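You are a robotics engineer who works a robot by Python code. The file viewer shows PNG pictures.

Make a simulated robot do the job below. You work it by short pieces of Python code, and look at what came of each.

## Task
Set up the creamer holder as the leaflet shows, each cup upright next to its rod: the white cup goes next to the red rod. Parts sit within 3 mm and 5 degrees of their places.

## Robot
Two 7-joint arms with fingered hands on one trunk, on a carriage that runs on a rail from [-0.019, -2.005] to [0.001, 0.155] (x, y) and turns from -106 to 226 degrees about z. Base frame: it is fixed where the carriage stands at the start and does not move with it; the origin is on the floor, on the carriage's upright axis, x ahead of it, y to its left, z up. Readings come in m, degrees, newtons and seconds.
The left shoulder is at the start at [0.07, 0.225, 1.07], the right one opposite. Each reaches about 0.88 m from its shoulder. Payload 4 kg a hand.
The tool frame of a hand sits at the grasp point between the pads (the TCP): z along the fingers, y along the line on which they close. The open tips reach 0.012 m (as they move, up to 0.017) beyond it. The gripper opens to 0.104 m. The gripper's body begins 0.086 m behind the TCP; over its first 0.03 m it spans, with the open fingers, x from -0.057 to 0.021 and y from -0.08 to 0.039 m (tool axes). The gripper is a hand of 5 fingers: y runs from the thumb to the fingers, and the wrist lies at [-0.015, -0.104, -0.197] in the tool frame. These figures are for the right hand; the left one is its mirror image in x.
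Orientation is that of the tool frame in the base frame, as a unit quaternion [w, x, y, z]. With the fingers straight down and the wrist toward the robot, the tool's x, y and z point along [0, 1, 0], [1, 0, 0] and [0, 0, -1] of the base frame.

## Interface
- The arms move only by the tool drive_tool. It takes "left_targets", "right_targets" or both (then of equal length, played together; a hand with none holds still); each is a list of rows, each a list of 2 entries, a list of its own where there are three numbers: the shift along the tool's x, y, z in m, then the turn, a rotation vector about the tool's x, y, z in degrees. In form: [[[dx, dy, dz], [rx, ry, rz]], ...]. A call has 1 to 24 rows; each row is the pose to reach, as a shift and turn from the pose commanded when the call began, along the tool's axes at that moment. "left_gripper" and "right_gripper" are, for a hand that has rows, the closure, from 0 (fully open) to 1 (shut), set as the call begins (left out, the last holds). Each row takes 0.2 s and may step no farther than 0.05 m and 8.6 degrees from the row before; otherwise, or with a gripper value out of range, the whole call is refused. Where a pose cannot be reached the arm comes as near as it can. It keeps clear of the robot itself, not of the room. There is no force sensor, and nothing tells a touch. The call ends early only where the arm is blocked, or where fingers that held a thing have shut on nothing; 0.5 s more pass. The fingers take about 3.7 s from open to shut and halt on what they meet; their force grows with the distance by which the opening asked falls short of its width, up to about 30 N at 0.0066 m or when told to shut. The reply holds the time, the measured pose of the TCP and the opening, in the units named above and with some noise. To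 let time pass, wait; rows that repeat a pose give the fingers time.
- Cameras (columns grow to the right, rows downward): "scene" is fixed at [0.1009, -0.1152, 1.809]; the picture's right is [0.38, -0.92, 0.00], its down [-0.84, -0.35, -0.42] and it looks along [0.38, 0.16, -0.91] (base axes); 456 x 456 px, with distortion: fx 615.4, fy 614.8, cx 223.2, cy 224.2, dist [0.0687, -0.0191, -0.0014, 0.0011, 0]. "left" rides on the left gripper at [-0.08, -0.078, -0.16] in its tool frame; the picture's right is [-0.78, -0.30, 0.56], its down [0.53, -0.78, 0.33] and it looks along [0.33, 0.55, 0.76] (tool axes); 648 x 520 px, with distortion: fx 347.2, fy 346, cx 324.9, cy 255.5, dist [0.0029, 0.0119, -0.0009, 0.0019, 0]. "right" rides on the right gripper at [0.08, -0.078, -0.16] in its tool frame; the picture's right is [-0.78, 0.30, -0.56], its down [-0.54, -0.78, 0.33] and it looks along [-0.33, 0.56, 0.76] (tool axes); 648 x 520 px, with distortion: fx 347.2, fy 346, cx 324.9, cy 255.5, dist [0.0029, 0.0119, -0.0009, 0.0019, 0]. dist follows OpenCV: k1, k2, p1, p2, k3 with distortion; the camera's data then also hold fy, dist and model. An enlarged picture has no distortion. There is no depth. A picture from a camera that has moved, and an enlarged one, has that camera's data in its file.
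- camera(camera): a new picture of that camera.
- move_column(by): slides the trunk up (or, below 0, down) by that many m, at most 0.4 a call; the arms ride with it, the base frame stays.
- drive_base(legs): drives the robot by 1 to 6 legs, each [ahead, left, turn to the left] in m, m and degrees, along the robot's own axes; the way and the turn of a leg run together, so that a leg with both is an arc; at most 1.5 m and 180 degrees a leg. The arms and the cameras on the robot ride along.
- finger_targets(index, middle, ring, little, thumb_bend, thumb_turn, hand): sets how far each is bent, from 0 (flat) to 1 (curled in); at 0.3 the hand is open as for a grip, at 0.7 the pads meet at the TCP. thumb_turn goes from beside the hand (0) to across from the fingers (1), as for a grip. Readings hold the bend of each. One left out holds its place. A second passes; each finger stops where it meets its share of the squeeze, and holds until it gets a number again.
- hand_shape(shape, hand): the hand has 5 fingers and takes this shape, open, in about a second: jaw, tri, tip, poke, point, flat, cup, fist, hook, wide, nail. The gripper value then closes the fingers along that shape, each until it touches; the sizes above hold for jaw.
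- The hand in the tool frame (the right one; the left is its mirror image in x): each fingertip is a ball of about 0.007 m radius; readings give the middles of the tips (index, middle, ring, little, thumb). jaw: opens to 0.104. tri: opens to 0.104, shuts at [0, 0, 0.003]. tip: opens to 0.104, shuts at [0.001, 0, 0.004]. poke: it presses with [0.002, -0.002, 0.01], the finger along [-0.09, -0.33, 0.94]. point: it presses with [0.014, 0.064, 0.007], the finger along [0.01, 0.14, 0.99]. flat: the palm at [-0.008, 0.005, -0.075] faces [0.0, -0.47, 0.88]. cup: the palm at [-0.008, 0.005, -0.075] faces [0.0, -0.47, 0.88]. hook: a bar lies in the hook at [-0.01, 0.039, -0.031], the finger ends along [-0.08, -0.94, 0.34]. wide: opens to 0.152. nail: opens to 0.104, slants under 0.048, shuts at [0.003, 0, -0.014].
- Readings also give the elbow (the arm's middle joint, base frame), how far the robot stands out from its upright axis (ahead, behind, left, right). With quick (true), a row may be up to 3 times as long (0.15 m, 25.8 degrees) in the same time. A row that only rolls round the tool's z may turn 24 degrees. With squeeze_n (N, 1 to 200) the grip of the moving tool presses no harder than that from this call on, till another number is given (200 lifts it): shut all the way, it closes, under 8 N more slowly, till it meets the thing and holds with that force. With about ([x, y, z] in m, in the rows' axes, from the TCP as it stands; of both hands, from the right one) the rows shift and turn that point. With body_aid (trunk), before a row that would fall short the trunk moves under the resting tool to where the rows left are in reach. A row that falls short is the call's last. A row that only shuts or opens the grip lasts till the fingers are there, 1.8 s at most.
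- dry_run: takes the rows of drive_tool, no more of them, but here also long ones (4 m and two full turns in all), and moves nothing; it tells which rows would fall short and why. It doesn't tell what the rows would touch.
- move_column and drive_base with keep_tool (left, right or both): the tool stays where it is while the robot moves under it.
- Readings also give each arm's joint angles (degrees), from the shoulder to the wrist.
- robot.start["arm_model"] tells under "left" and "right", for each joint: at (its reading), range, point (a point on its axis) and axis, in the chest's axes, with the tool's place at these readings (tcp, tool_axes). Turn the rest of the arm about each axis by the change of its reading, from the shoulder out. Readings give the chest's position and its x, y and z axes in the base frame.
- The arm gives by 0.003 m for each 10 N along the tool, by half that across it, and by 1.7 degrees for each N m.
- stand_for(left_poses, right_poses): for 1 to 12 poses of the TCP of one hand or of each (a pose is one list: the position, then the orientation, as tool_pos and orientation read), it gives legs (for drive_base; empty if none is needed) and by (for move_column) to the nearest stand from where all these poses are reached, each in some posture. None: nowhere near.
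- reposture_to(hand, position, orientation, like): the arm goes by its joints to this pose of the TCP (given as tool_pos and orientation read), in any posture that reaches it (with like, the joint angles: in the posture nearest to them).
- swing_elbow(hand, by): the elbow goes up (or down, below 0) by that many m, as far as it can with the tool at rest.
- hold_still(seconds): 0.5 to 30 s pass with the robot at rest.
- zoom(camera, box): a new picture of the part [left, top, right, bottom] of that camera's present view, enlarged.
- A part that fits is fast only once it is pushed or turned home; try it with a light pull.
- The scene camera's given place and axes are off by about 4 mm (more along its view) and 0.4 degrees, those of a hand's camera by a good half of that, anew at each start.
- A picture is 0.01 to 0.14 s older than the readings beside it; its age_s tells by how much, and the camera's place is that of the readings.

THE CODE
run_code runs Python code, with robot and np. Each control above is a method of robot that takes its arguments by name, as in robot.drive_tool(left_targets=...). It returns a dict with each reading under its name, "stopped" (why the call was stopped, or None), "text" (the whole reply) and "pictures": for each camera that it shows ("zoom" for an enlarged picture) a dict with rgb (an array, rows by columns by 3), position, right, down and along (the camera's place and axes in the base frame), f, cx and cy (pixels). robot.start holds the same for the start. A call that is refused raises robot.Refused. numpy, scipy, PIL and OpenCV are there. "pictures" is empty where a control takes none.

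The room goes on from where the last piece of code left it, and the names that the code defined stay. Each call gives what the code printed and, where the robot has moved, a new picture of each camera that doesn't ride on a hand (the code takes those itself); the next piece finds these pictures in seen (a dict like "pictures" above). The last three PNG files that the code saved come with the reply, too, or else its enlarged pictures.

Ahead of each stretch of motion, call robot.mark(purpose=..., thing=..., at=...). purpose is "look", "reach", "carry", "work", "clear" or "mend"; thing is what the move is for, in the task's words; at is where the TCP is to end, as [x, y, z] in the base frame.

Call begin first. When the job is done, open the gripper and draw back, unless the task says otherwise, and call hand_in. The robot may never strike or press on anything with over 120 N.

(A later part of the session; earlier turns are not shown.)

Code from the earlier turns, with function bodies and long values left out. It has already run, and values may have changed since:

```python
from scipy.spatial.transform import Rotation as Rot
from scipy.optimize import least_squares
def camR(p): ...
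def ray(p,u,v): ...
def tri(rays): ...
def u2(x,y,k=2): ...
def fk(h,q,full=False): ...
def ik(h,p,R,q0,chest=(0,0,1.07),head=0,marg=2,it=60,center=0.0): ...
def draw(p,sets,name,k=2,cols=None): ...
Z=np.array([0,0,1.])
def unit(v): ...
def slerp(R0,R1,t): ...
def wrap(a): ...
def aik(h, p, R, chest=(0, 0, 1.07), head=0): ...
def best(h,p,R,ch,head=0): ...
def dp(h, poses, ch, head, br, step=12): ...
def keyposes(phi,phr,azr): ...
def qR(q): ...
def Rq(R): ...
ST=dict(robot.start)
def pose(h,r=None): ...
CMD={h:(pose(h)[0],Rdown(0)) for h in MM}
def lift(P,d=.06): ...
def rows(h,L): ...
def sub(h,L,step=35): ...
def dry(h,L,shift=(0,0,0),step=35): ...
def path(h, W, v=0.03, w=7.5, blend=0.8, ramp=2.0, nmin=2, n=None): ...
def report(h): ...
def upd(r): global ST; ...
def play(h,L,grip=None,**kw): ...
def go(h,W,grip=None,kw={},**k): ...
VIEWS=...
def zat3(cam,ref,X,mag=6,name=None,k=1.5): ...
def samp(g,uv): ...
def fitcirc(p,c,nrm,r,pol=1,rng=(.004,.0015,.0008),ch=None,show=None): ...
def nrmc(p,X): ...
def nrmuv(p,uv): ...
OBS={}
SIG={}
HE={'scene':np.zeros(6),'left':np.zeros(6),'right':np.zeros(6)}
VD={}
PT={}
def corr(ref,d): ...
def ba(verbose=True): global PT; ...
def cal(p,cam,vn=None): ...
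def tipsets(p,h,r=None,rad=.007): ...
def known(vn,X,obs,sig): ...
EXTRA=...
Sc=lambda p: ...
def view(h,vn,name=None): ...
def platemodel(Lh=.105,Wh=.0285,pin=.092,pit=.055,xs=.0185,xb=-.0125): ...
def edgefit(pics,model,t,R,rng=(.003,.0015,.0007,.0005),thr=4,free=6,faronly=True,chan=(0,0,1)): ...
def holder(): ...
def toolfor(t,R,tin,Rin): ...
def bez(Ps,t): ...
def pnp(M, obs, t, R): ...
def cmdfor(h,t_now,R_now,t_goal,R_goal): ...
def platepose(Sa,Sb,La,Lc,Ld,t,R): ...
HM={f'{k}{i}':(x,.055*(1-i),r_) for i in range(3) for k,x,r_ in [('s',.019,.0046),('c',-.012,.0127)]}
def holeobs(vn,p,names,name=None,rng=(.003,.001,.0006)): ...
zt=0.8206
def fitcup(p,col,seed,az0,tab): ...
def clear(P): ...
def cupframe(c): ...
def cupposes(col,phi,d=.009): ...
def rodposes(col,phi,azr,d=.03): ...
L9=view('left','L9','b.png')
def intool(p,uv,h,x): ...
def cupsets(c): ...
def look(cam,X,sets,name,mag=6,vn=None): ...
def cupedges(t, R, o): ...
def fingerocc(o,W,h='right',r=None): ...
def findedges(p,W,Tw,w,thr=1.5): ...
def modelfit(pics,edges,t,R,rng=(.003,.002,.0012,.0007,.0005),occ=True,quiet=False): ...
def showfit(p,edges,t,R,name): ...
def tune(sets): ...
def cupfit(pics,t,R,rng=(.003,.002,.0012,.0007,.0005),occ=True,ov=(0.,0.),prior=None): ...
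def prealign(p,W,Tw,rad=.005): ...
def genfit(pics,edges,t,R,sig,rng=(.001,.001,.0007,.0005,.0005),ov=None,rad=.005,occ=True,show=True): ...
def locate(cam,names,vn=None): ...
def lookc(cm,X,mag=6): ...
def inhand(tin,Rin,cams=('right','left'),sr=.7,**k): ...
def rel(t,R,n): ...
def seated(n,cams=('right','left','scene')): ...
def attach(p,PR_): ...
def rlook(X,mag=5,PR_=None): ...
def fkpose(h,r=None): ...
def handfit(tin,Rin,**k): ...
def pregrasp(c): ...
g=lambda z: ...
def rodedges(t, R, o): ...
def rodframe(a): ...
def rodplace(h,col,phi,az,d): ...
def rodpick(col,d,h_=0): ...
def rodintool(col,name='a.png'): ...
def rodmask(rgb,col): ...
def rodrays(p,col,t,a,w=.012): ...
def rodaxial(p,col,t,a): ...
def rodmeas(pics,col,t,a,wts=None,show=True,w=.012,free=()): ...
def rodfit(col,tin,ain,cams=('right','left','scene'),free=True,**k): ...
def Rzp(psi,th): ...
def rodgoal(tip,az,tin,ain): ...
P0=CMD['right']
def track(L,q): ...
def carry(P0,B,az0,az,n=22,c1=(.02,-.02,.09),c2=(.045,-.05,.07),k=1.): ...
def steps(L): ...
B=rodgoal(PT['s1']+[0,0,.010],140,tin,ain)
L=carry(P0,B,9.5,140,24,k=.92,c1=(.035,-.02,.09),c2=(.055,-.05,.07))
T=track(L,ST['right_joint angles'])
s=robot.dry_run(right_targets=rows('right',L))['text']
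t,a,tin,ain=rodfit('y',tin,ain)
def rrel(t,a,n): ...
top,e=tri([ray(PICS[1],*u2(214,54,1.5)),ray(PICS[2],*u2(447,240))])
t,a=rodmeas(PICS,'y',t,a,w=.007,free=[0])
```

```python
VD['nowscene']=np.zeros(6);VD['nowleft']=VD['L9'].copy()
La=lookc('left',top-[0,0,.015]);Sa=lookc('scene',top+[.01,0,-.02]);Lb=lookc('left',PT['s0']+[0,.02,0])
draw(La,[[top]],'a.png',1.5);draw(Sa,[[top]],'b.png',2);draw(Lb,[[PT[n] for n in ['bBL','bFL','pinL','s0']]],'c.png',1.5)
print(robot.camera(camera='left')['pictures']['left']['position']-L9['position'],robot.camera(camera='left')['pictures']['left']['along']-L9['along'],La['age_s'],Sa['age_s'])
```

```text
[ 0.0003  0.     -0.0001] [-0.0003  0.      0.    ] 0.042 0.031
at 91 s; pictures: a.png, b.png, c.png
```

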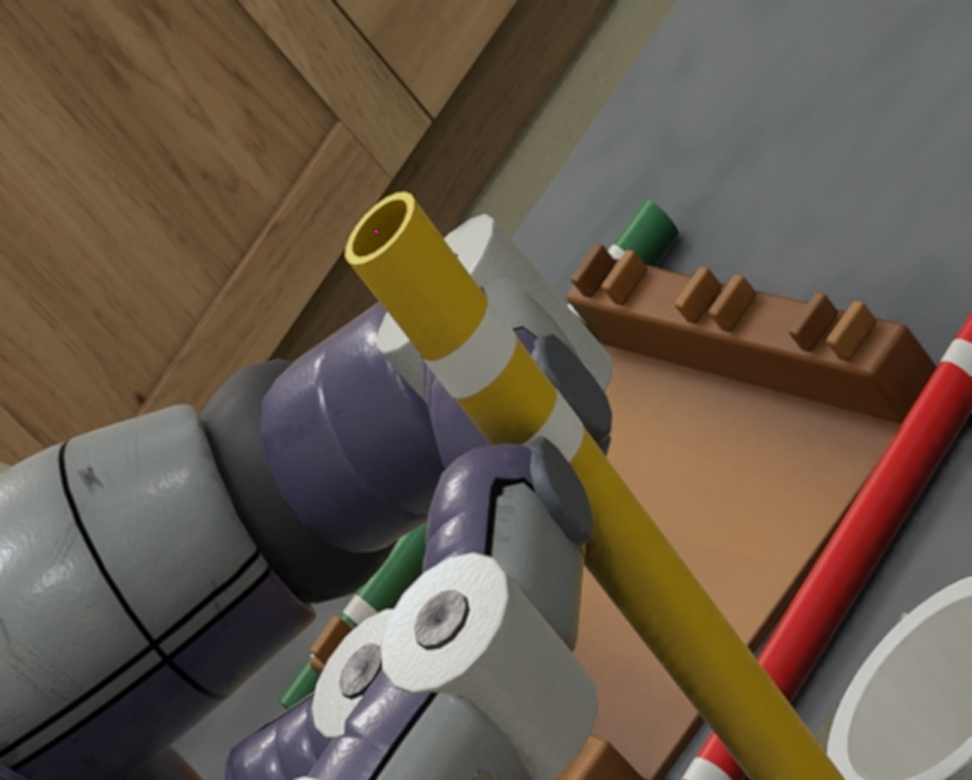

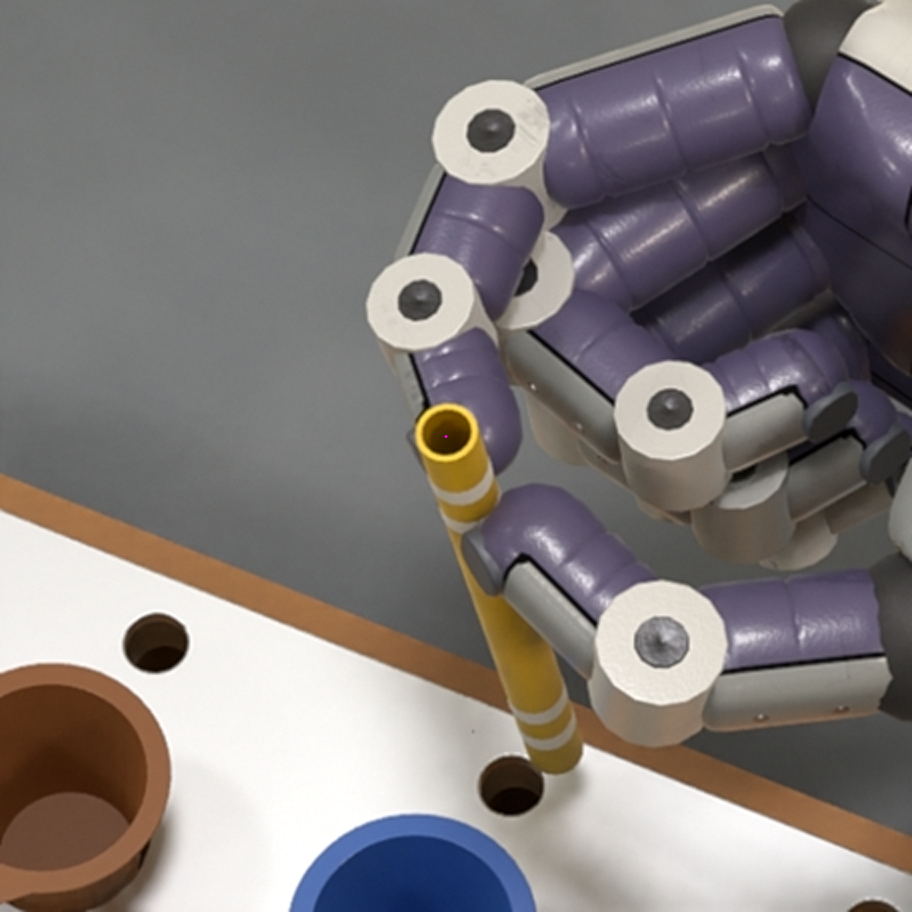

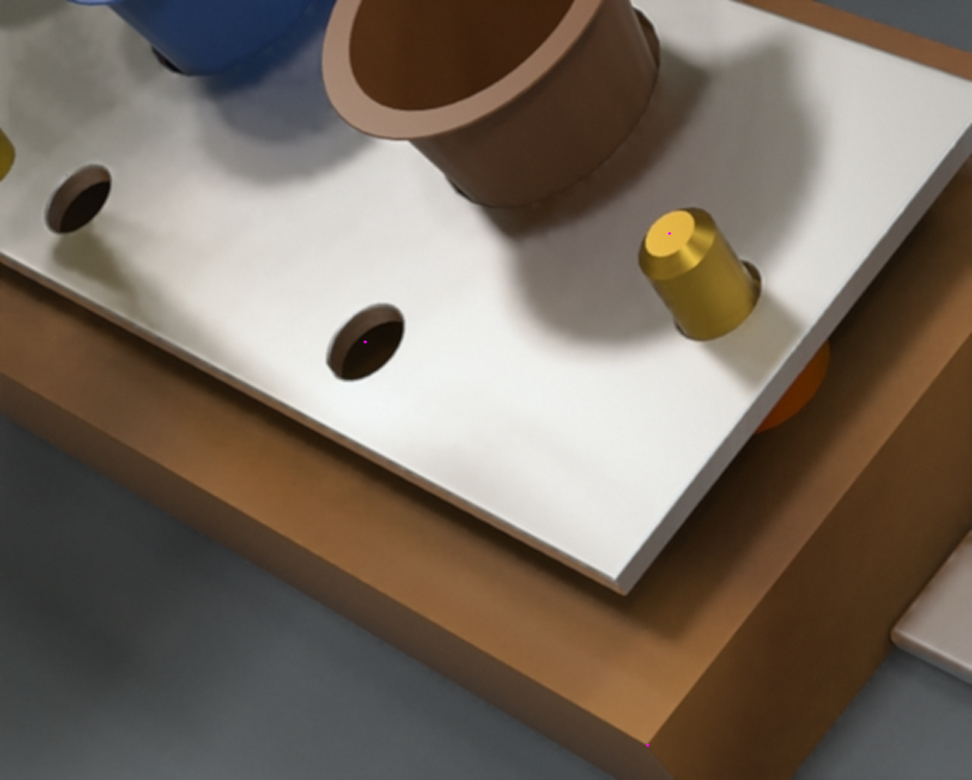

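```python
import inspect
def ba(verbose=True):
    global PT
    vs=[v for v in VIEWS if any(k[0]==v for k in OBS)];hv=[v for v in vs if VIEWS[v]['cam']!='scene']
    ps=sorted({k[1] for k in OBS if sum(j[1]==k[1] for j in OBS)>1})
    X0=[tri([(VIEWS[v]['ref']['position'],unit(camR(VIEWS[v]['ref'])@np.r_[OBS[v,n],1])) for v in vs if (v,n) in OBS])[0] for n in ps]
    def un(x): return dict(zip(HE,x[:18].reshape(3,6))),dict(zip(hv,x[18:18+6*len(hv)].reshape(-1,6))),dict(zip(ps,x[18+6*len(hv):].reshape(-1,3)*1e-3))
    def f(x,info=False):
        he,vd,pt=un(x);r=[he['scene']/[4,4,6,.4,.4,.4],he['left']/[2,2,3,.2,.2,.2],he['right']/[2,2,3,.2,.2,.2]];E={}
        for v in vs:
            d=he[VIEWS[v]['cam']]+(vd[v] if v in vd else 0);o,R=corr(VIEWS[v]['ref'],d)
            if v in vd:r.append(vd[v]/[.7,.7,.7,.1,.1,.1])
            for n in ps:
                if (v,n) in OBS:
                    c=(pt[n]-o)@R;e=(c[:2]/c[2]-OBS[v,n])*c[2]*1e3;E[v,n]=e;r.append(e/SIG.get(n,.08 if n[0]=='b' and n[1].isdigit() else .2))
        for ex_ in EXTRA:r.append(np.atleast_1d(ex_(he,pt)))
        return E if info else np.concatenate(r)
    s=least_squares(f,np.r_[np.zeros(18+6*len(hv)),np.ravel(X0)*1e3],loss='soft_l1',f_scale=2)
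    he,vd,PT=un(s.x);HE.update(he);VD.update(vd);sd=np.sqrt(np.diag(np.linalg.inv(s.jac.T@s.jac)));hs_,_,pss=un(sd)
    for c in he:print(c,he[c].round(2),'+-',hs_[c].round(2))
    if verbose:
        for v in vd:print(v,vd[v].round(2))
    print('big res',{k:e.round(2).tolist() for k,e in f(s.x,True).items() if np.abs(e).max()>.2})
def addL9(n,pl,ul,ps,us,sig=.12):
    X,e=tri([ray(pl,*u2(*ul,1.5)),ray(ps,*u2(*us))]);o,d=ray(pl,*u2(*ul,1.5));Y=o+d*((X-o)@d)
    OBS['L9',n]=nrmc(cal(L9,'left','L9'),Y);OBS['S',n]=nrmuv(ps,u2(*us));SIG[n]=sig;print(n,X,np.round(e,5))
addL9('t_top',La,(380,228),Sa,(447,432));addL9('t_dip',La,(441,619),Sa,(420,300));addL9('t_mid',La,(361,670),Sa,(670,409))
for n in ['bBL','bBR','bFL','bFR','pinL','pinR']:SIG[n]=.12
for n in HM:SIG[n]=.2
EXTRA.append(lambda he,pt:np.array([pt['pinL'][2]-pt['pinR'][2]]+list(((pt['pinL']+pt['pinR'])/2-sum(pt[n] for n in ['bBL','bBR','bFL','bFR'])/4)[:2]))/1e-4)
ba();HC,HR=holder();print(HC)
for n in ['b0','b1','s0','s1','s2','c0','c1','c2','pinL','pinR','bBL','bBR','bFL','bFR','rA','gA']:print(n,(HR.T@(PT[n]-HC)*1e3).round(2))
```

```text
t_top [0.4331 0.0829 0.9751] [0.0005 0.0005]
t_dip [0.4558 0.0977 0.9579] [0.0004 0.0004]
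t_mid [0.4587 0.0643 0.9468] [0.0003 0.0003]
scene [-0.92  1.35 -2.8  -0.1  -0.15 -0.11] +- [1.77 1.79 1.16 0.1  0.09 0.09]
left [ 0.23  1.31 -2.37  0.1   0.03 -0.04] +- [0.41 0.39 0.49 0.09 0.08 0.09]
right [-0.78 -0.46 -2.14  0.05 -0.07  0.14] +- [0.59 0.62 0.72 0.14 0.13 0.13]
L0 [-0.62  0.13  0.43  0.04 -0.07  0.07]
R0 [-0.31 -0.09 -0.06 -0.   -0.04  0.04]
L1 [ 0.18  0.22  0.78 -0.   -0.02 -0.04]
L2 [ 0.33 -0.4  -0.21  0.02  0.02 -0.01]
L4 [-0.46 -0.37 -0.32  0.02 -0.01  0.02]
L5 [-0.24  0.2  -0.45  0.    0.01  0.08]
L6 [-0.06 -0.23  0.06  0.01 -0.01 -0.01]
L7 [ 0.19  0.96  0.32 -0.07 -0.03 -0.02]
L8 [ 0.75 -0.22 -0.24 -0.03  0.02 -0.04]
L9 [-0.72 -0.18 -0.47  0.04  0.03 -0.04]
R2 [ 0.12  0.02  0.27  0.01  0.01 -0.  ]
R3 [ 0.42  0.   -0.2  -0.    0.03 -0.  ]
big res {('S', 'bFL'): [-0.02, -0.23], ('S', 'gA'): [-0.28, 0.3], ('S', 'wrim'): [-0.04, 0.32], ('L8', 'gA'): [-0.37, 0.14], ('L8', 'rA'): [-0.29, -0.05], ('L8', 'rk1'): [-0.21, 0.14], ('L9', 'wrim'): [-0.28, -0.04], ('R2', 'wrim'): [-0.08, -0.33]}
pitch 0.054920617965256775
[0.417  0.0814 0.8424]
b0 [19.   54.93  0.  ]
b1 [19.01 -0.02 -0.01]
s0 [18.56 54.46 12.07]
s1 [18.56 -0.47 12.  ]
s2 [ 18.65 -55.33  12.01]
c0 [-12.36  54.44  12.04]
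c1 [-12.36  -0.5   11.97]
c2 [-12.34 -55.38  11.95]
pinL [ 0.03 91.71 23.14]
pinR [  0.08 -91.94  23.06]
bBL [ 37.89 109.71   0.04]
bBR [  37.97 -109.86   -0.02]
bFL [-37.96 109.62  -0.1 ]
bFR [ -37.62 -109.86    0.13]
rA [   4.43 -172.92  -17.99]
gA [  11.97 -315.01  -18.55]
at 91 s; pictures: none, as the robot has not moved
```

```python
for i in range(3):PT[f'T{i}']=HC+HR@[.0189,.05492*(1-i)-.0001,.012]
VD['nowleft']=VD['L9'].copy()
t,a,tin,ain=rodfit('y',tin,ain,w=.007,wts=[.5,1,1]);rrel(t,a,'T1')
```

```text
view0 n=32 z 67..112 width 7.65 res 0.02 bands [0.01] off [0.3 0.2 0.3]
  view1 n=98 z 1..107 width 7.53 res 0.03 bands [-0.22 -0.14  0.11] off [-0.  0. -0.]
  view2 n=30 z -2..106 width 7.80 res 0.07 bands [0.17 0.17 0.02] off [ 0. -0.  0.]
tip in tool [-85.0181  -3.7934 -18.2726] axis [0.9953 0.0053 0.0967] at pinch [ 3.     -3.3273 -9.7209]
TIP rel hole [ 3.93 -5.32  9.43] tilt deg [-3.36  3.59]
at 91 s; pictures: a.png, b.png, c.png
```

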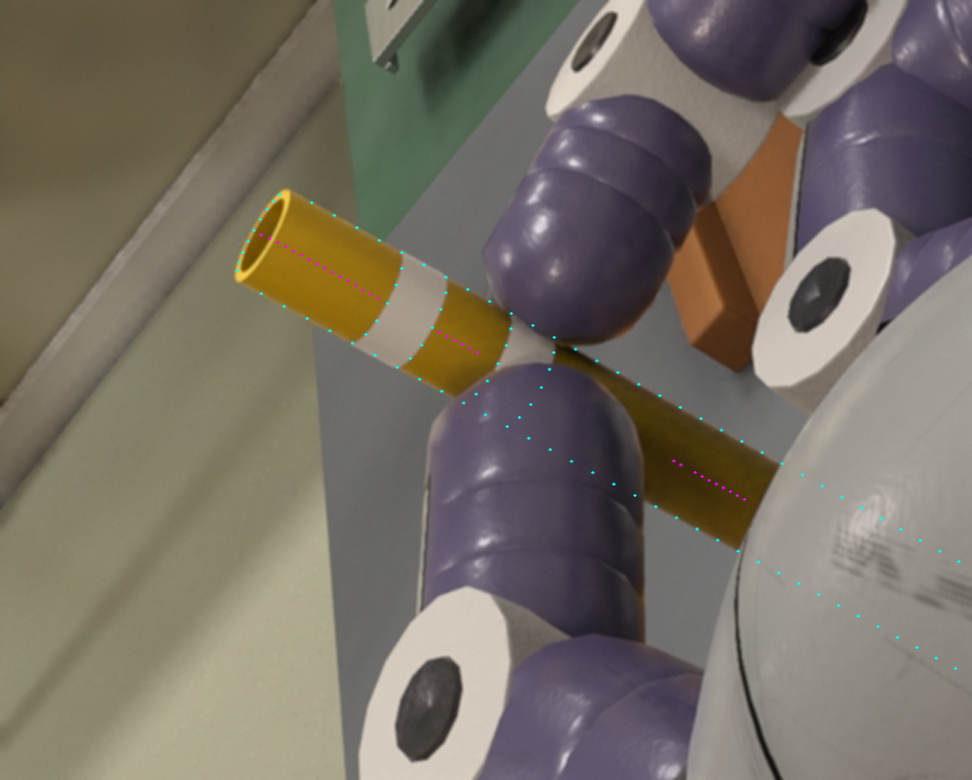

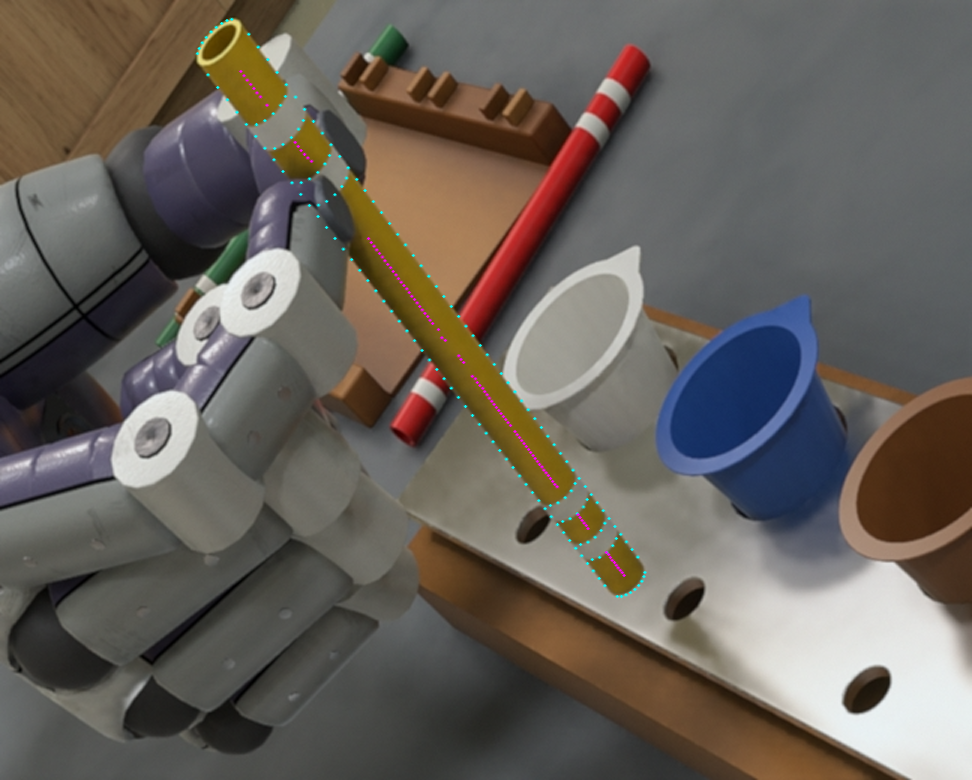

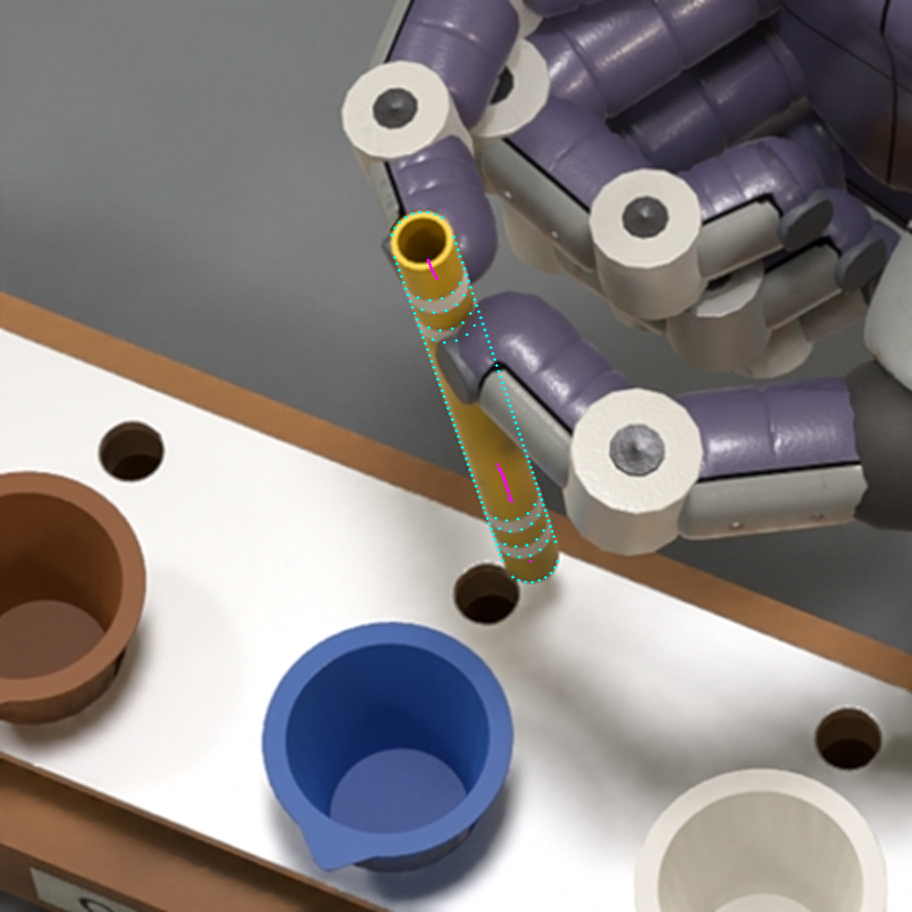

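```python
def rodcmd(t,a,goal,frac=1.):
    dR=Rot.from_rotvec(np.cross(a,Z)*frac).as_matrix();p,R=CMD['right'];return goal+dR@(p-t),dR@R
G=PT['T1']+[0,0,.0025]
play('right',[rodcmd(t,a,t+(G-t)*np.array([f,f,f**2]),f) for f in (.3,.65,.9,1)])
def meas(col,n):
    global t,a,tin,ain
    t,a,tin,ain=rodfit(col,tin,ain,w=.009,wts=[.5,1,1]);rrel(t,a,n)
meas('y','T1')
```

```text
right t 92.0 stopped: None | pos [0.4315 0.0905 0.9426] err mm [ 1.1  0.5 -0.7] deg [-0.15  0.22  0.43] gap 0.002 
  q [100.6, 38.5, -136.1, 95.2, -143.8, -65.3, -44.5] elbow [0.3448, -0.294, 1.1097] chest [0.0012, 0.1317, 1.0746] 
  bend [0.76, 1.0, 1.0, 1.0, 0.5, 1.0] tips [[0.0038, 0.0052, -0.0139], [-0.0082, -0.004, -0.0571], [-0.0258, -0.0056, -0.0638], [-0.0365, -0.0062, -0.0696], [0.0026, -0.0131, -0.0147]]
  view0 n=29 z 67..112 width 7.60 res 0.01 bands [0.] off [0.1 0.1 0.1]
  view1 n=79 z 5..110 width 7.56 res 0.03 bands [-0.26 -0.24  0.07] off [-0.  0. -0.]
  view2 n=29 z 0..114 width 7.59 res 0.07 bands [0.14 0.13 0.08] off [ 0. -0.  0.]
tip in tool [-84.2619  -8.8507 -21.3068] axis [0.9904 0.0573 0.1261] at pinch [  3.      -3.7978 -10.1966]
TIP rel hole [-0.88 -5.86  2.93] tilt deg [0.61 3.39]
at 92 s; pictures: scene, a.png, b.png, c.png
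```

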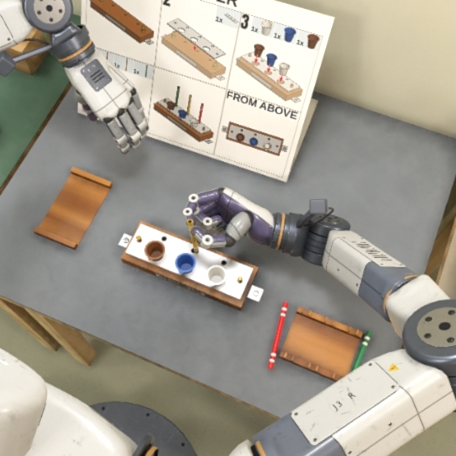

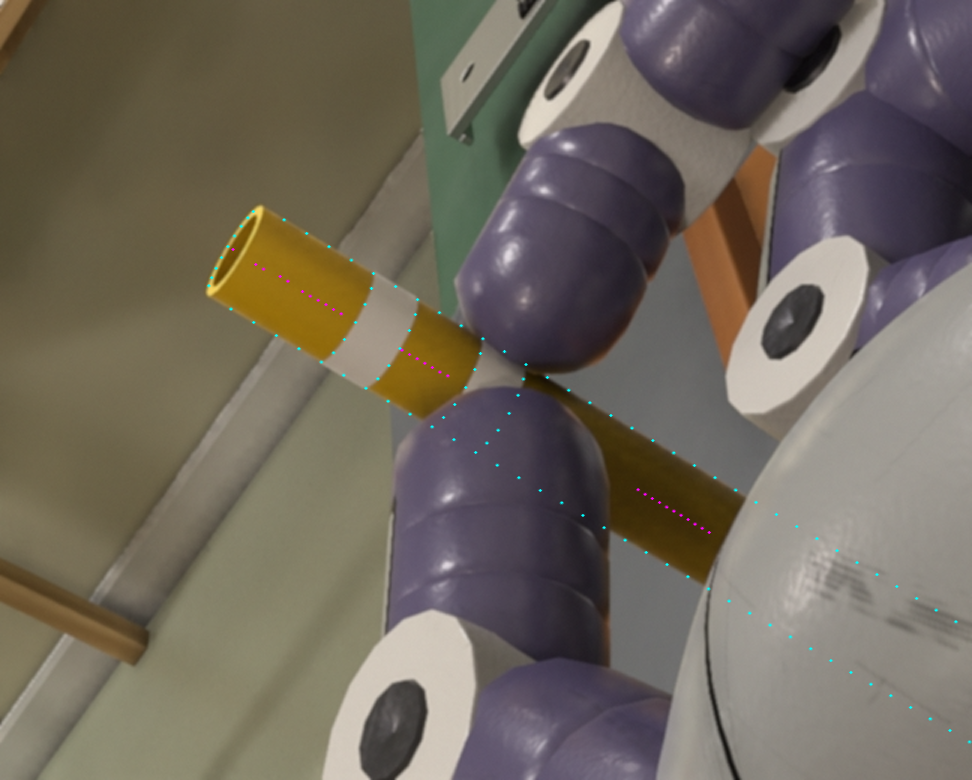

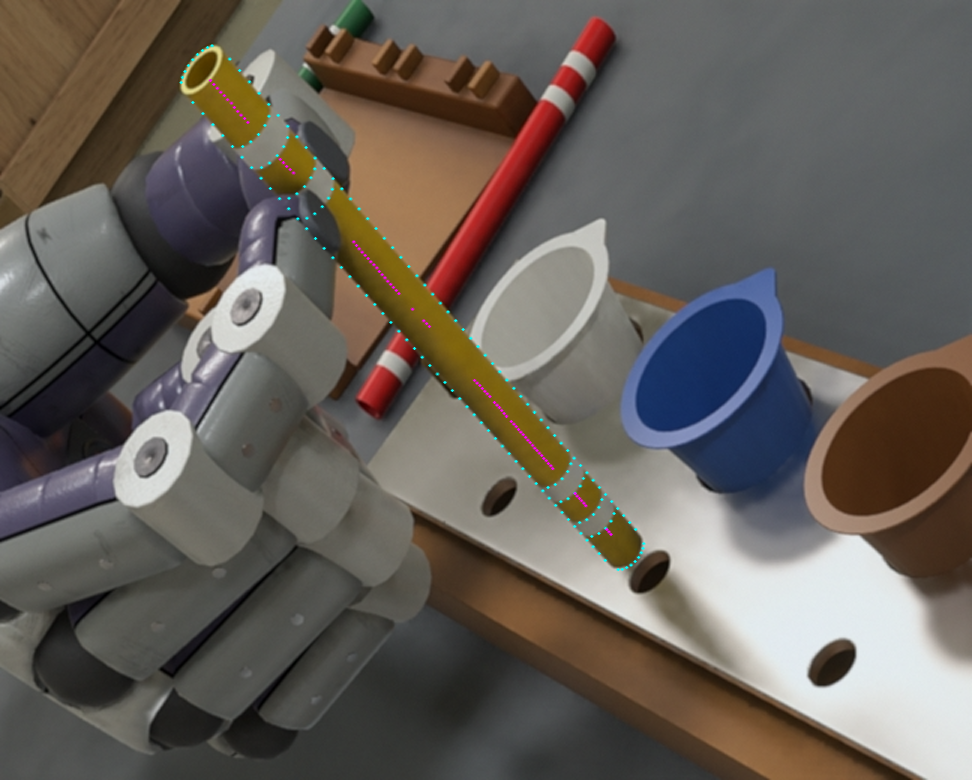

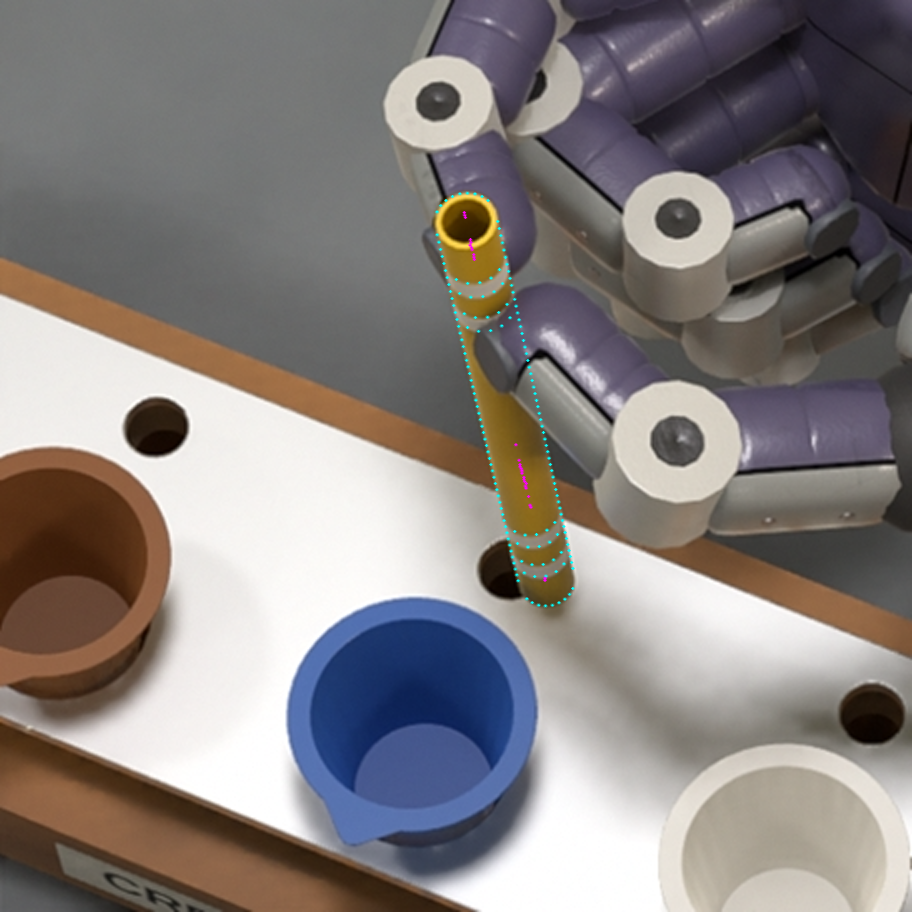

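```python
G=PT['T1']+[-.0003,-.0002,.0022]
play('right',[rodcmd(t,a,t+(G-t)*f,f*.5) for f in (.5,.85,1)])
meas('y','T1')
```

```text
right t 93.0 stopped: None | pos [0.431  0.0931 0.9423] err mm [ 0.5 -0.  -0.7] deg [0.02 0.18 0.43] gap 0.002 
  q [99.1, 38.2, -135.0, 94.6, -143.2, -66.1, -45.8] elbow [0.3485, -0.2908, 1.1053] chest [0.0011, 0.1317, 1.0746] 
  bend [0.76, 1.0, 1.0, 1.0, 0.5, 1.0] tips [[0.0038, 0.0052, -0.0139], [-0.0082, -0.004, -0.0571], [-0.0258, -0.0056, -0.0638], [-0.0365, -0.0062, -0.0696], [0.0026, -0.0131, -0.0147]]
  view0 n=24 z 67..112 width 7.58 res 0.02 bands [-0.] off [ 0.  -0.  -0.2]
  view1 n=85 z 5..110 width 7.55 res 0.04 bands [-0.22 -0.21  0.12] off [-0.  0. -0.]
  view2 n=33 z -2..114 width 7.77 res 0.05 bands [0.16 0.23 0.02] off [ 0. -0.  0.]
tip in tool [-84.4388  -8.9882 -21.6087] axis [0.9904 0.0555 0.1265] at pinch [  3.      -4.0842 -10.4397]
TIP rel hole [-0.17 -0.48  1.99] tilt deg [0.22 1.63]
at 93 s; pictures: scene, a.png, b.png, c.png
```

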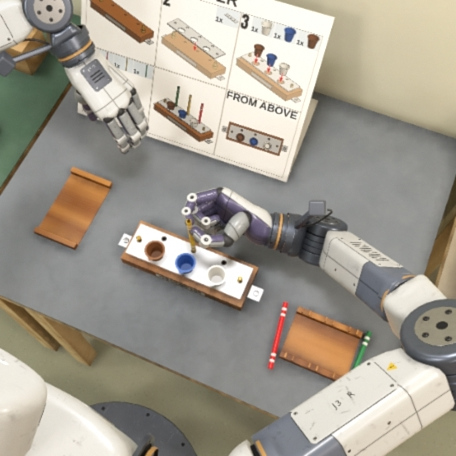

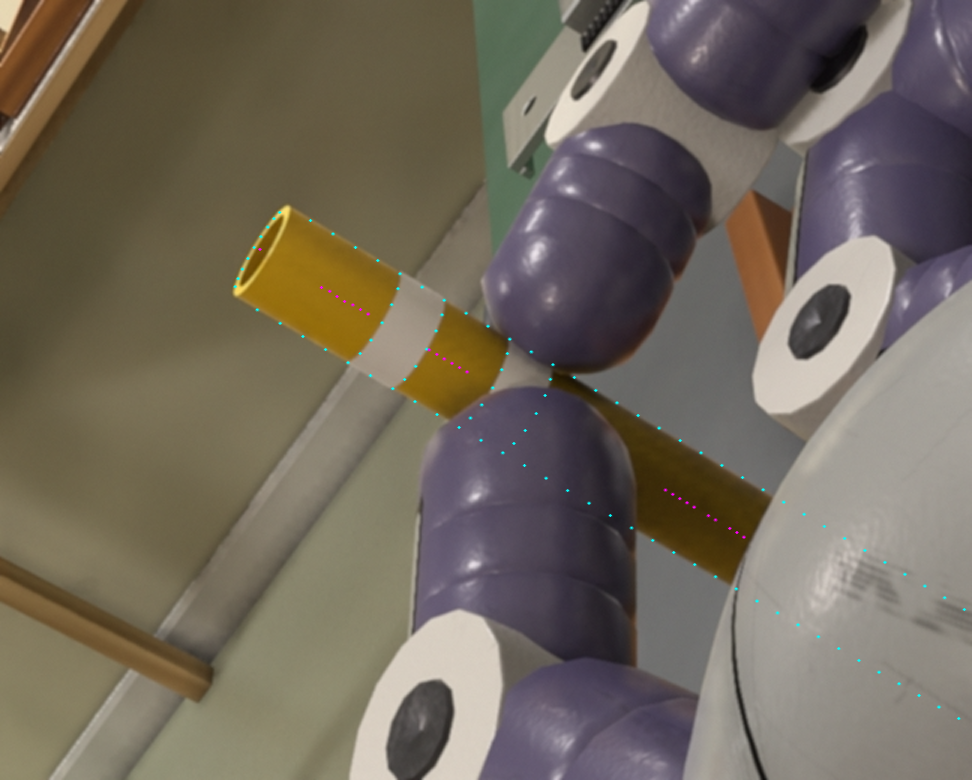

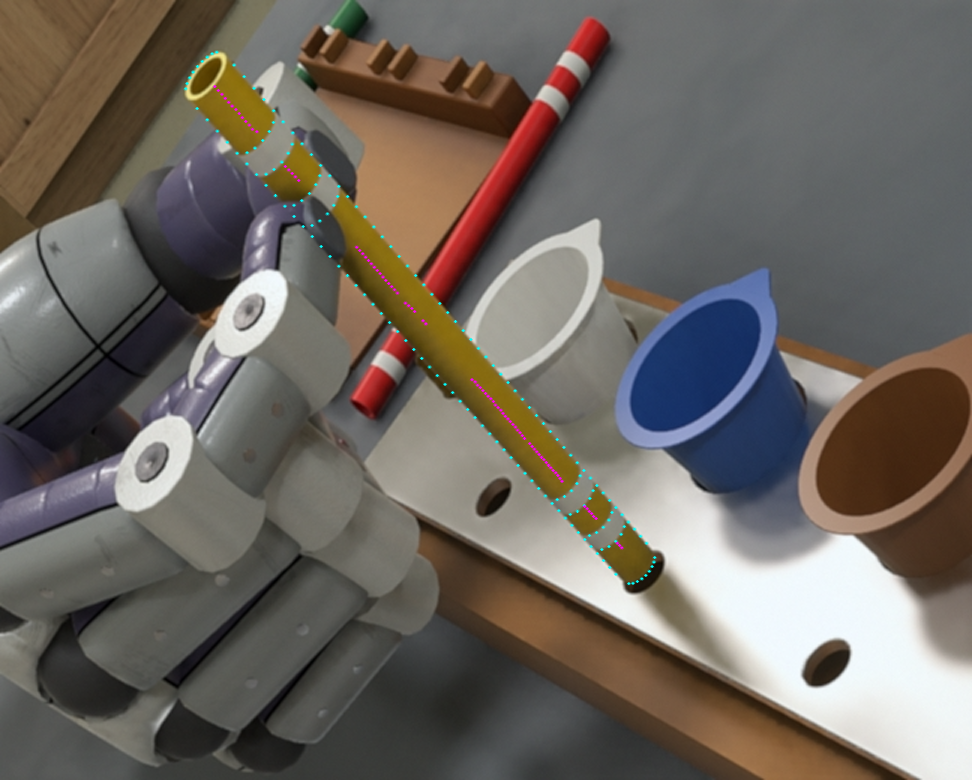

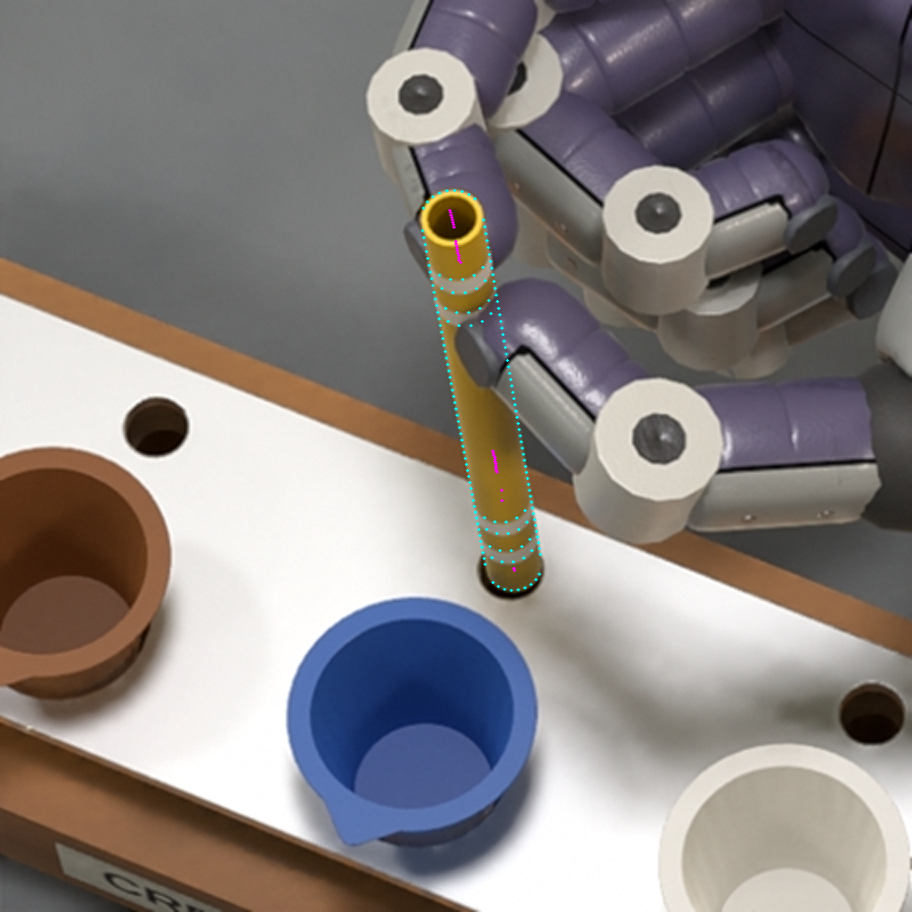

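```python
T_=PT['T1']
play('right',[rodcmd(t,a,T_+np.array(g)*1e-3,f) for g,f in [((-.2,-.3,0),0),((-.2,-.2,-2.5),.1),((-.1,-.1,-5),.5),((0,0,-7.5),.9),((0,0,-10),1)]])
meas('y','T1')
```

```text
right t 94.2 stopped: None | pos [0.4305 0.0897 0.931 ] err mm [ 0.2 -1.5 -0.3] deg [-0.36  0.3   0.26] gap 0.002 
  q [96.6, 38.0, -134.4, 93.3, -143.3, -67.3, -47.6] elbow [0.3489, -0.29, 1.0936] chest [0.0012, 0.1317, 1.0746] 
  bend [0.76, 1.0, 1.0, 1.0, 0.5, 1.0] tips [[0.0038, 0.0052, -0.0139], [-0.0082, -0.004, -0.0571], [-0.0258, -0.0056, -0.0638], [-0.0365, -0.0062, -0.0696], [0.0026, -0.0131, -0.0147]]
  view0 n=19 z 68..112 width 7.64 res 0.01 bands [-0.01] off [-1.1 -0.5 -0.5]
  view1 n=73 z 24..111 width 7.56 res 0.04 bands [-0.02  0.07] off [ 0. -0.  0.]
  view2 n=11 z 100..114 width 7.87 res 0.05 bands [-0.01 -0.1 ] off [-0.  0. -0.]
tip in tool [-84.8242 -10.012  -21.4956] axis [0.9892 0.0566 0.1352] at pinch [ 3.    -4.989 -9.49 ]
TIP rel hole [ -0.77  -0.66 -10.42] tilt deg [-0.35  0.37]
at 94 s; pictures: scene, a.png, b.png, c.png
```

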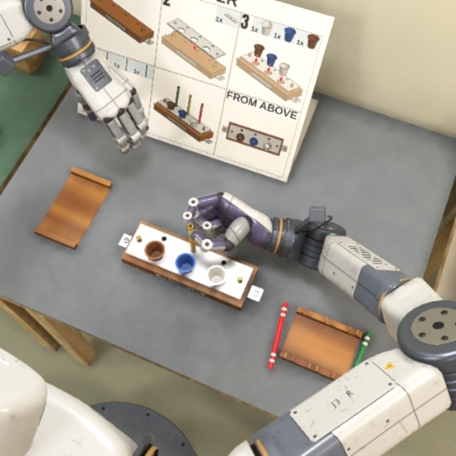

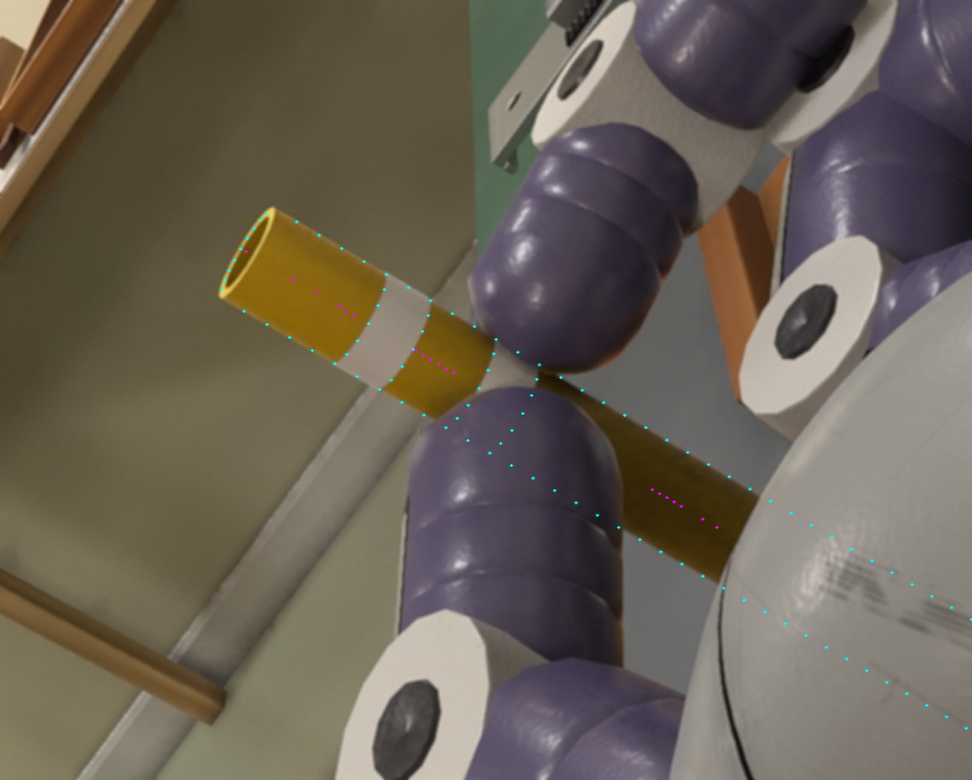

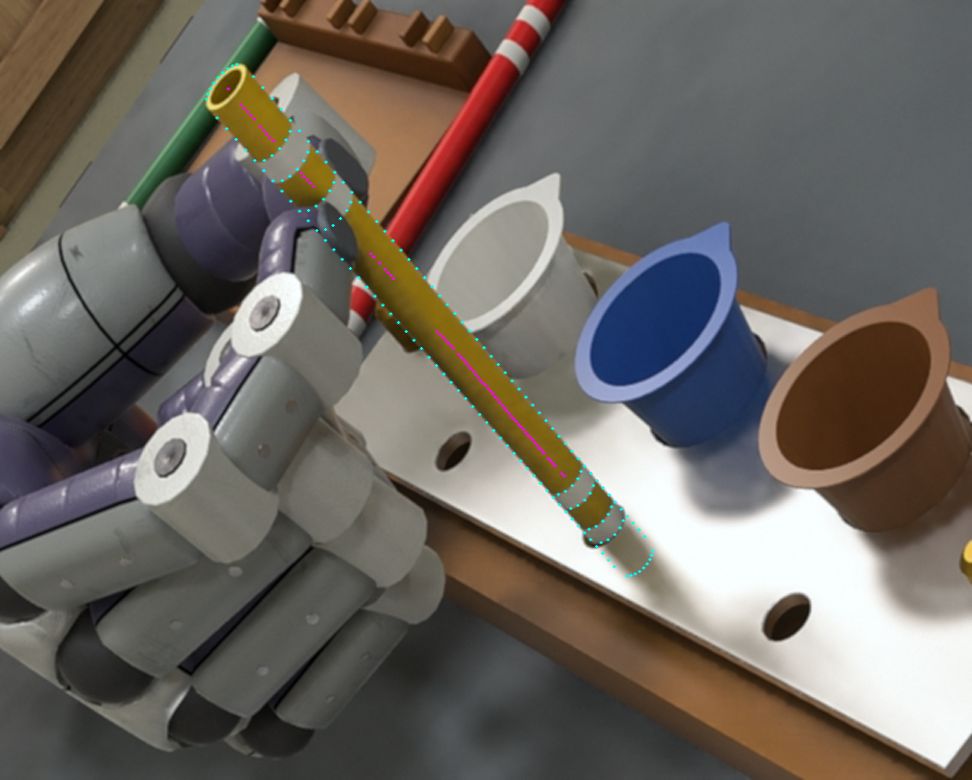

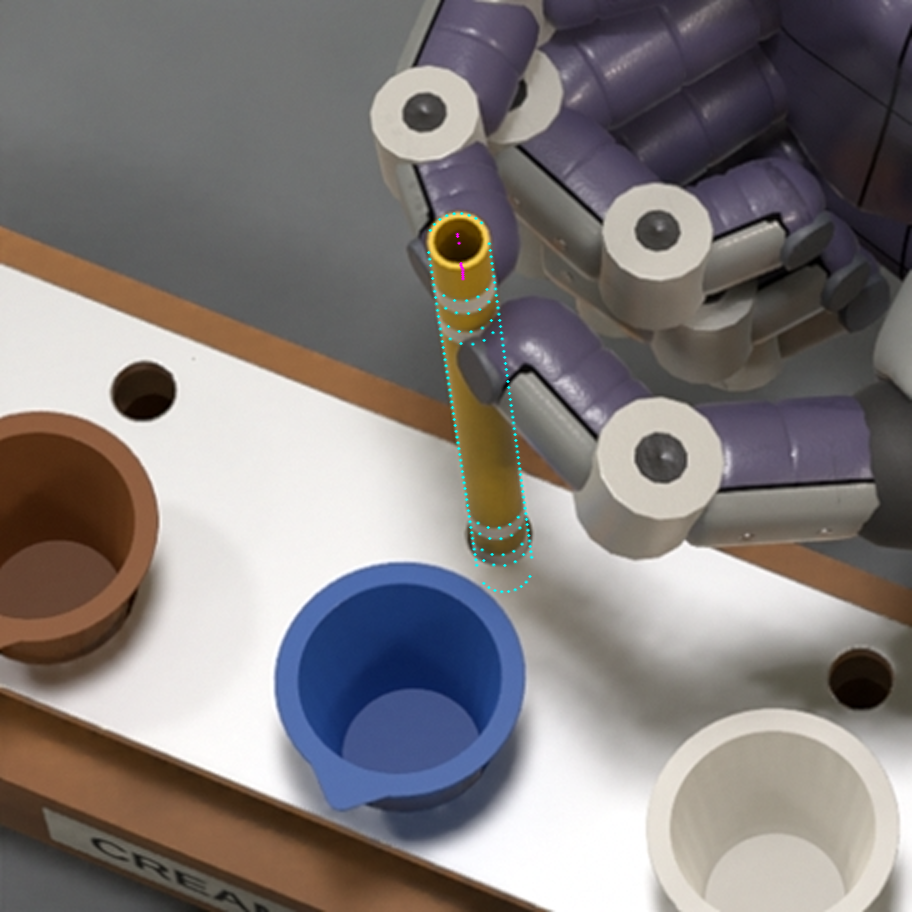

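```python
def lowest(P=None):
    q=np.array(ST['right_joint angles']);ch=np.array(ST['chest position'])
    if P is not None:q,e=ik('right',*P,q,ch,marg=0)
    p,R,Pj,Aj=fk('right',q,True);az_=abs(Aj[5][2]);p=p+ch
    return dict(wrist=round((Pj[5][2]+ch[2]-.038*az_-.035*np.sqrt(1-az_**2)-zt)*1e3),palm=round(min((p+R@[-.058,y,z])[2]-zt for y in(-.05,.03) for z in(-.07,-.125))*1e3),little=((p+R@[-.048,-.015,-.048]-HC)*1e3).round().tolist())
print(lowest())
play('right',[rodcmd(t,a,T_+np.array(g)*1e-3,0) for g in [(.1,.15,-10.6),(.1,.15,-11.2)]])
meas('y','T1')
```

```text
{'wrist': 14, 'palm': 34, 'little': [38.0, -27.0, 34.0]}
right t 94.9 stopped: None | pos [0.4315 0.0913 0.9297] err mm [ 0.3 -0.7 -0.8] deg [-0.36  0.3   0.26] gap 0.002 
  q [96.4, 37.7, -134.3, 93.1, -143.3, -67.3, -47.7] elbow [0.3497, -0.2917, 1.0904] chest [0.0011, 0.1317, 1.0746] 
  bend [0.76, 1.0, 1.0, 1.0, 0.5, 1.0] tips [[0.0038, 0.0052, -0.0139], [-0.0082, -0.004, -0.0571], [-0.0258, -0.0056, -0.0638], [-0.0365, -0.0062, -0.0696], [0.0026, -0.0131, -0.0147]]
  view0 n=22 z 67..112 width 7.64 res 0.01 bands [-0.01] off [-1.  -0.5 -0.6]
  view1 n=75 z 25..112 width 7.57 res 0.05 bands [-0.05  0.07] off [ 0. -0.  0.]
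  view2 n=16 z 27..114 width 7.86 res 0.06 bands [ 0.03 -0.04] off [-0.  0. -0.]
tip in tool [-85.1923 -10.2302 -20.8339] axis [0.9891 0.0624 0.1333] at pinch [ 3.     -4.6651 -8.9493]
TIP rel hole [ -0.57   0.45 -11.49] tilt deg [-0.05  0.56]
at 95 s; pictures: scene, a.png, b.png, c.png
```

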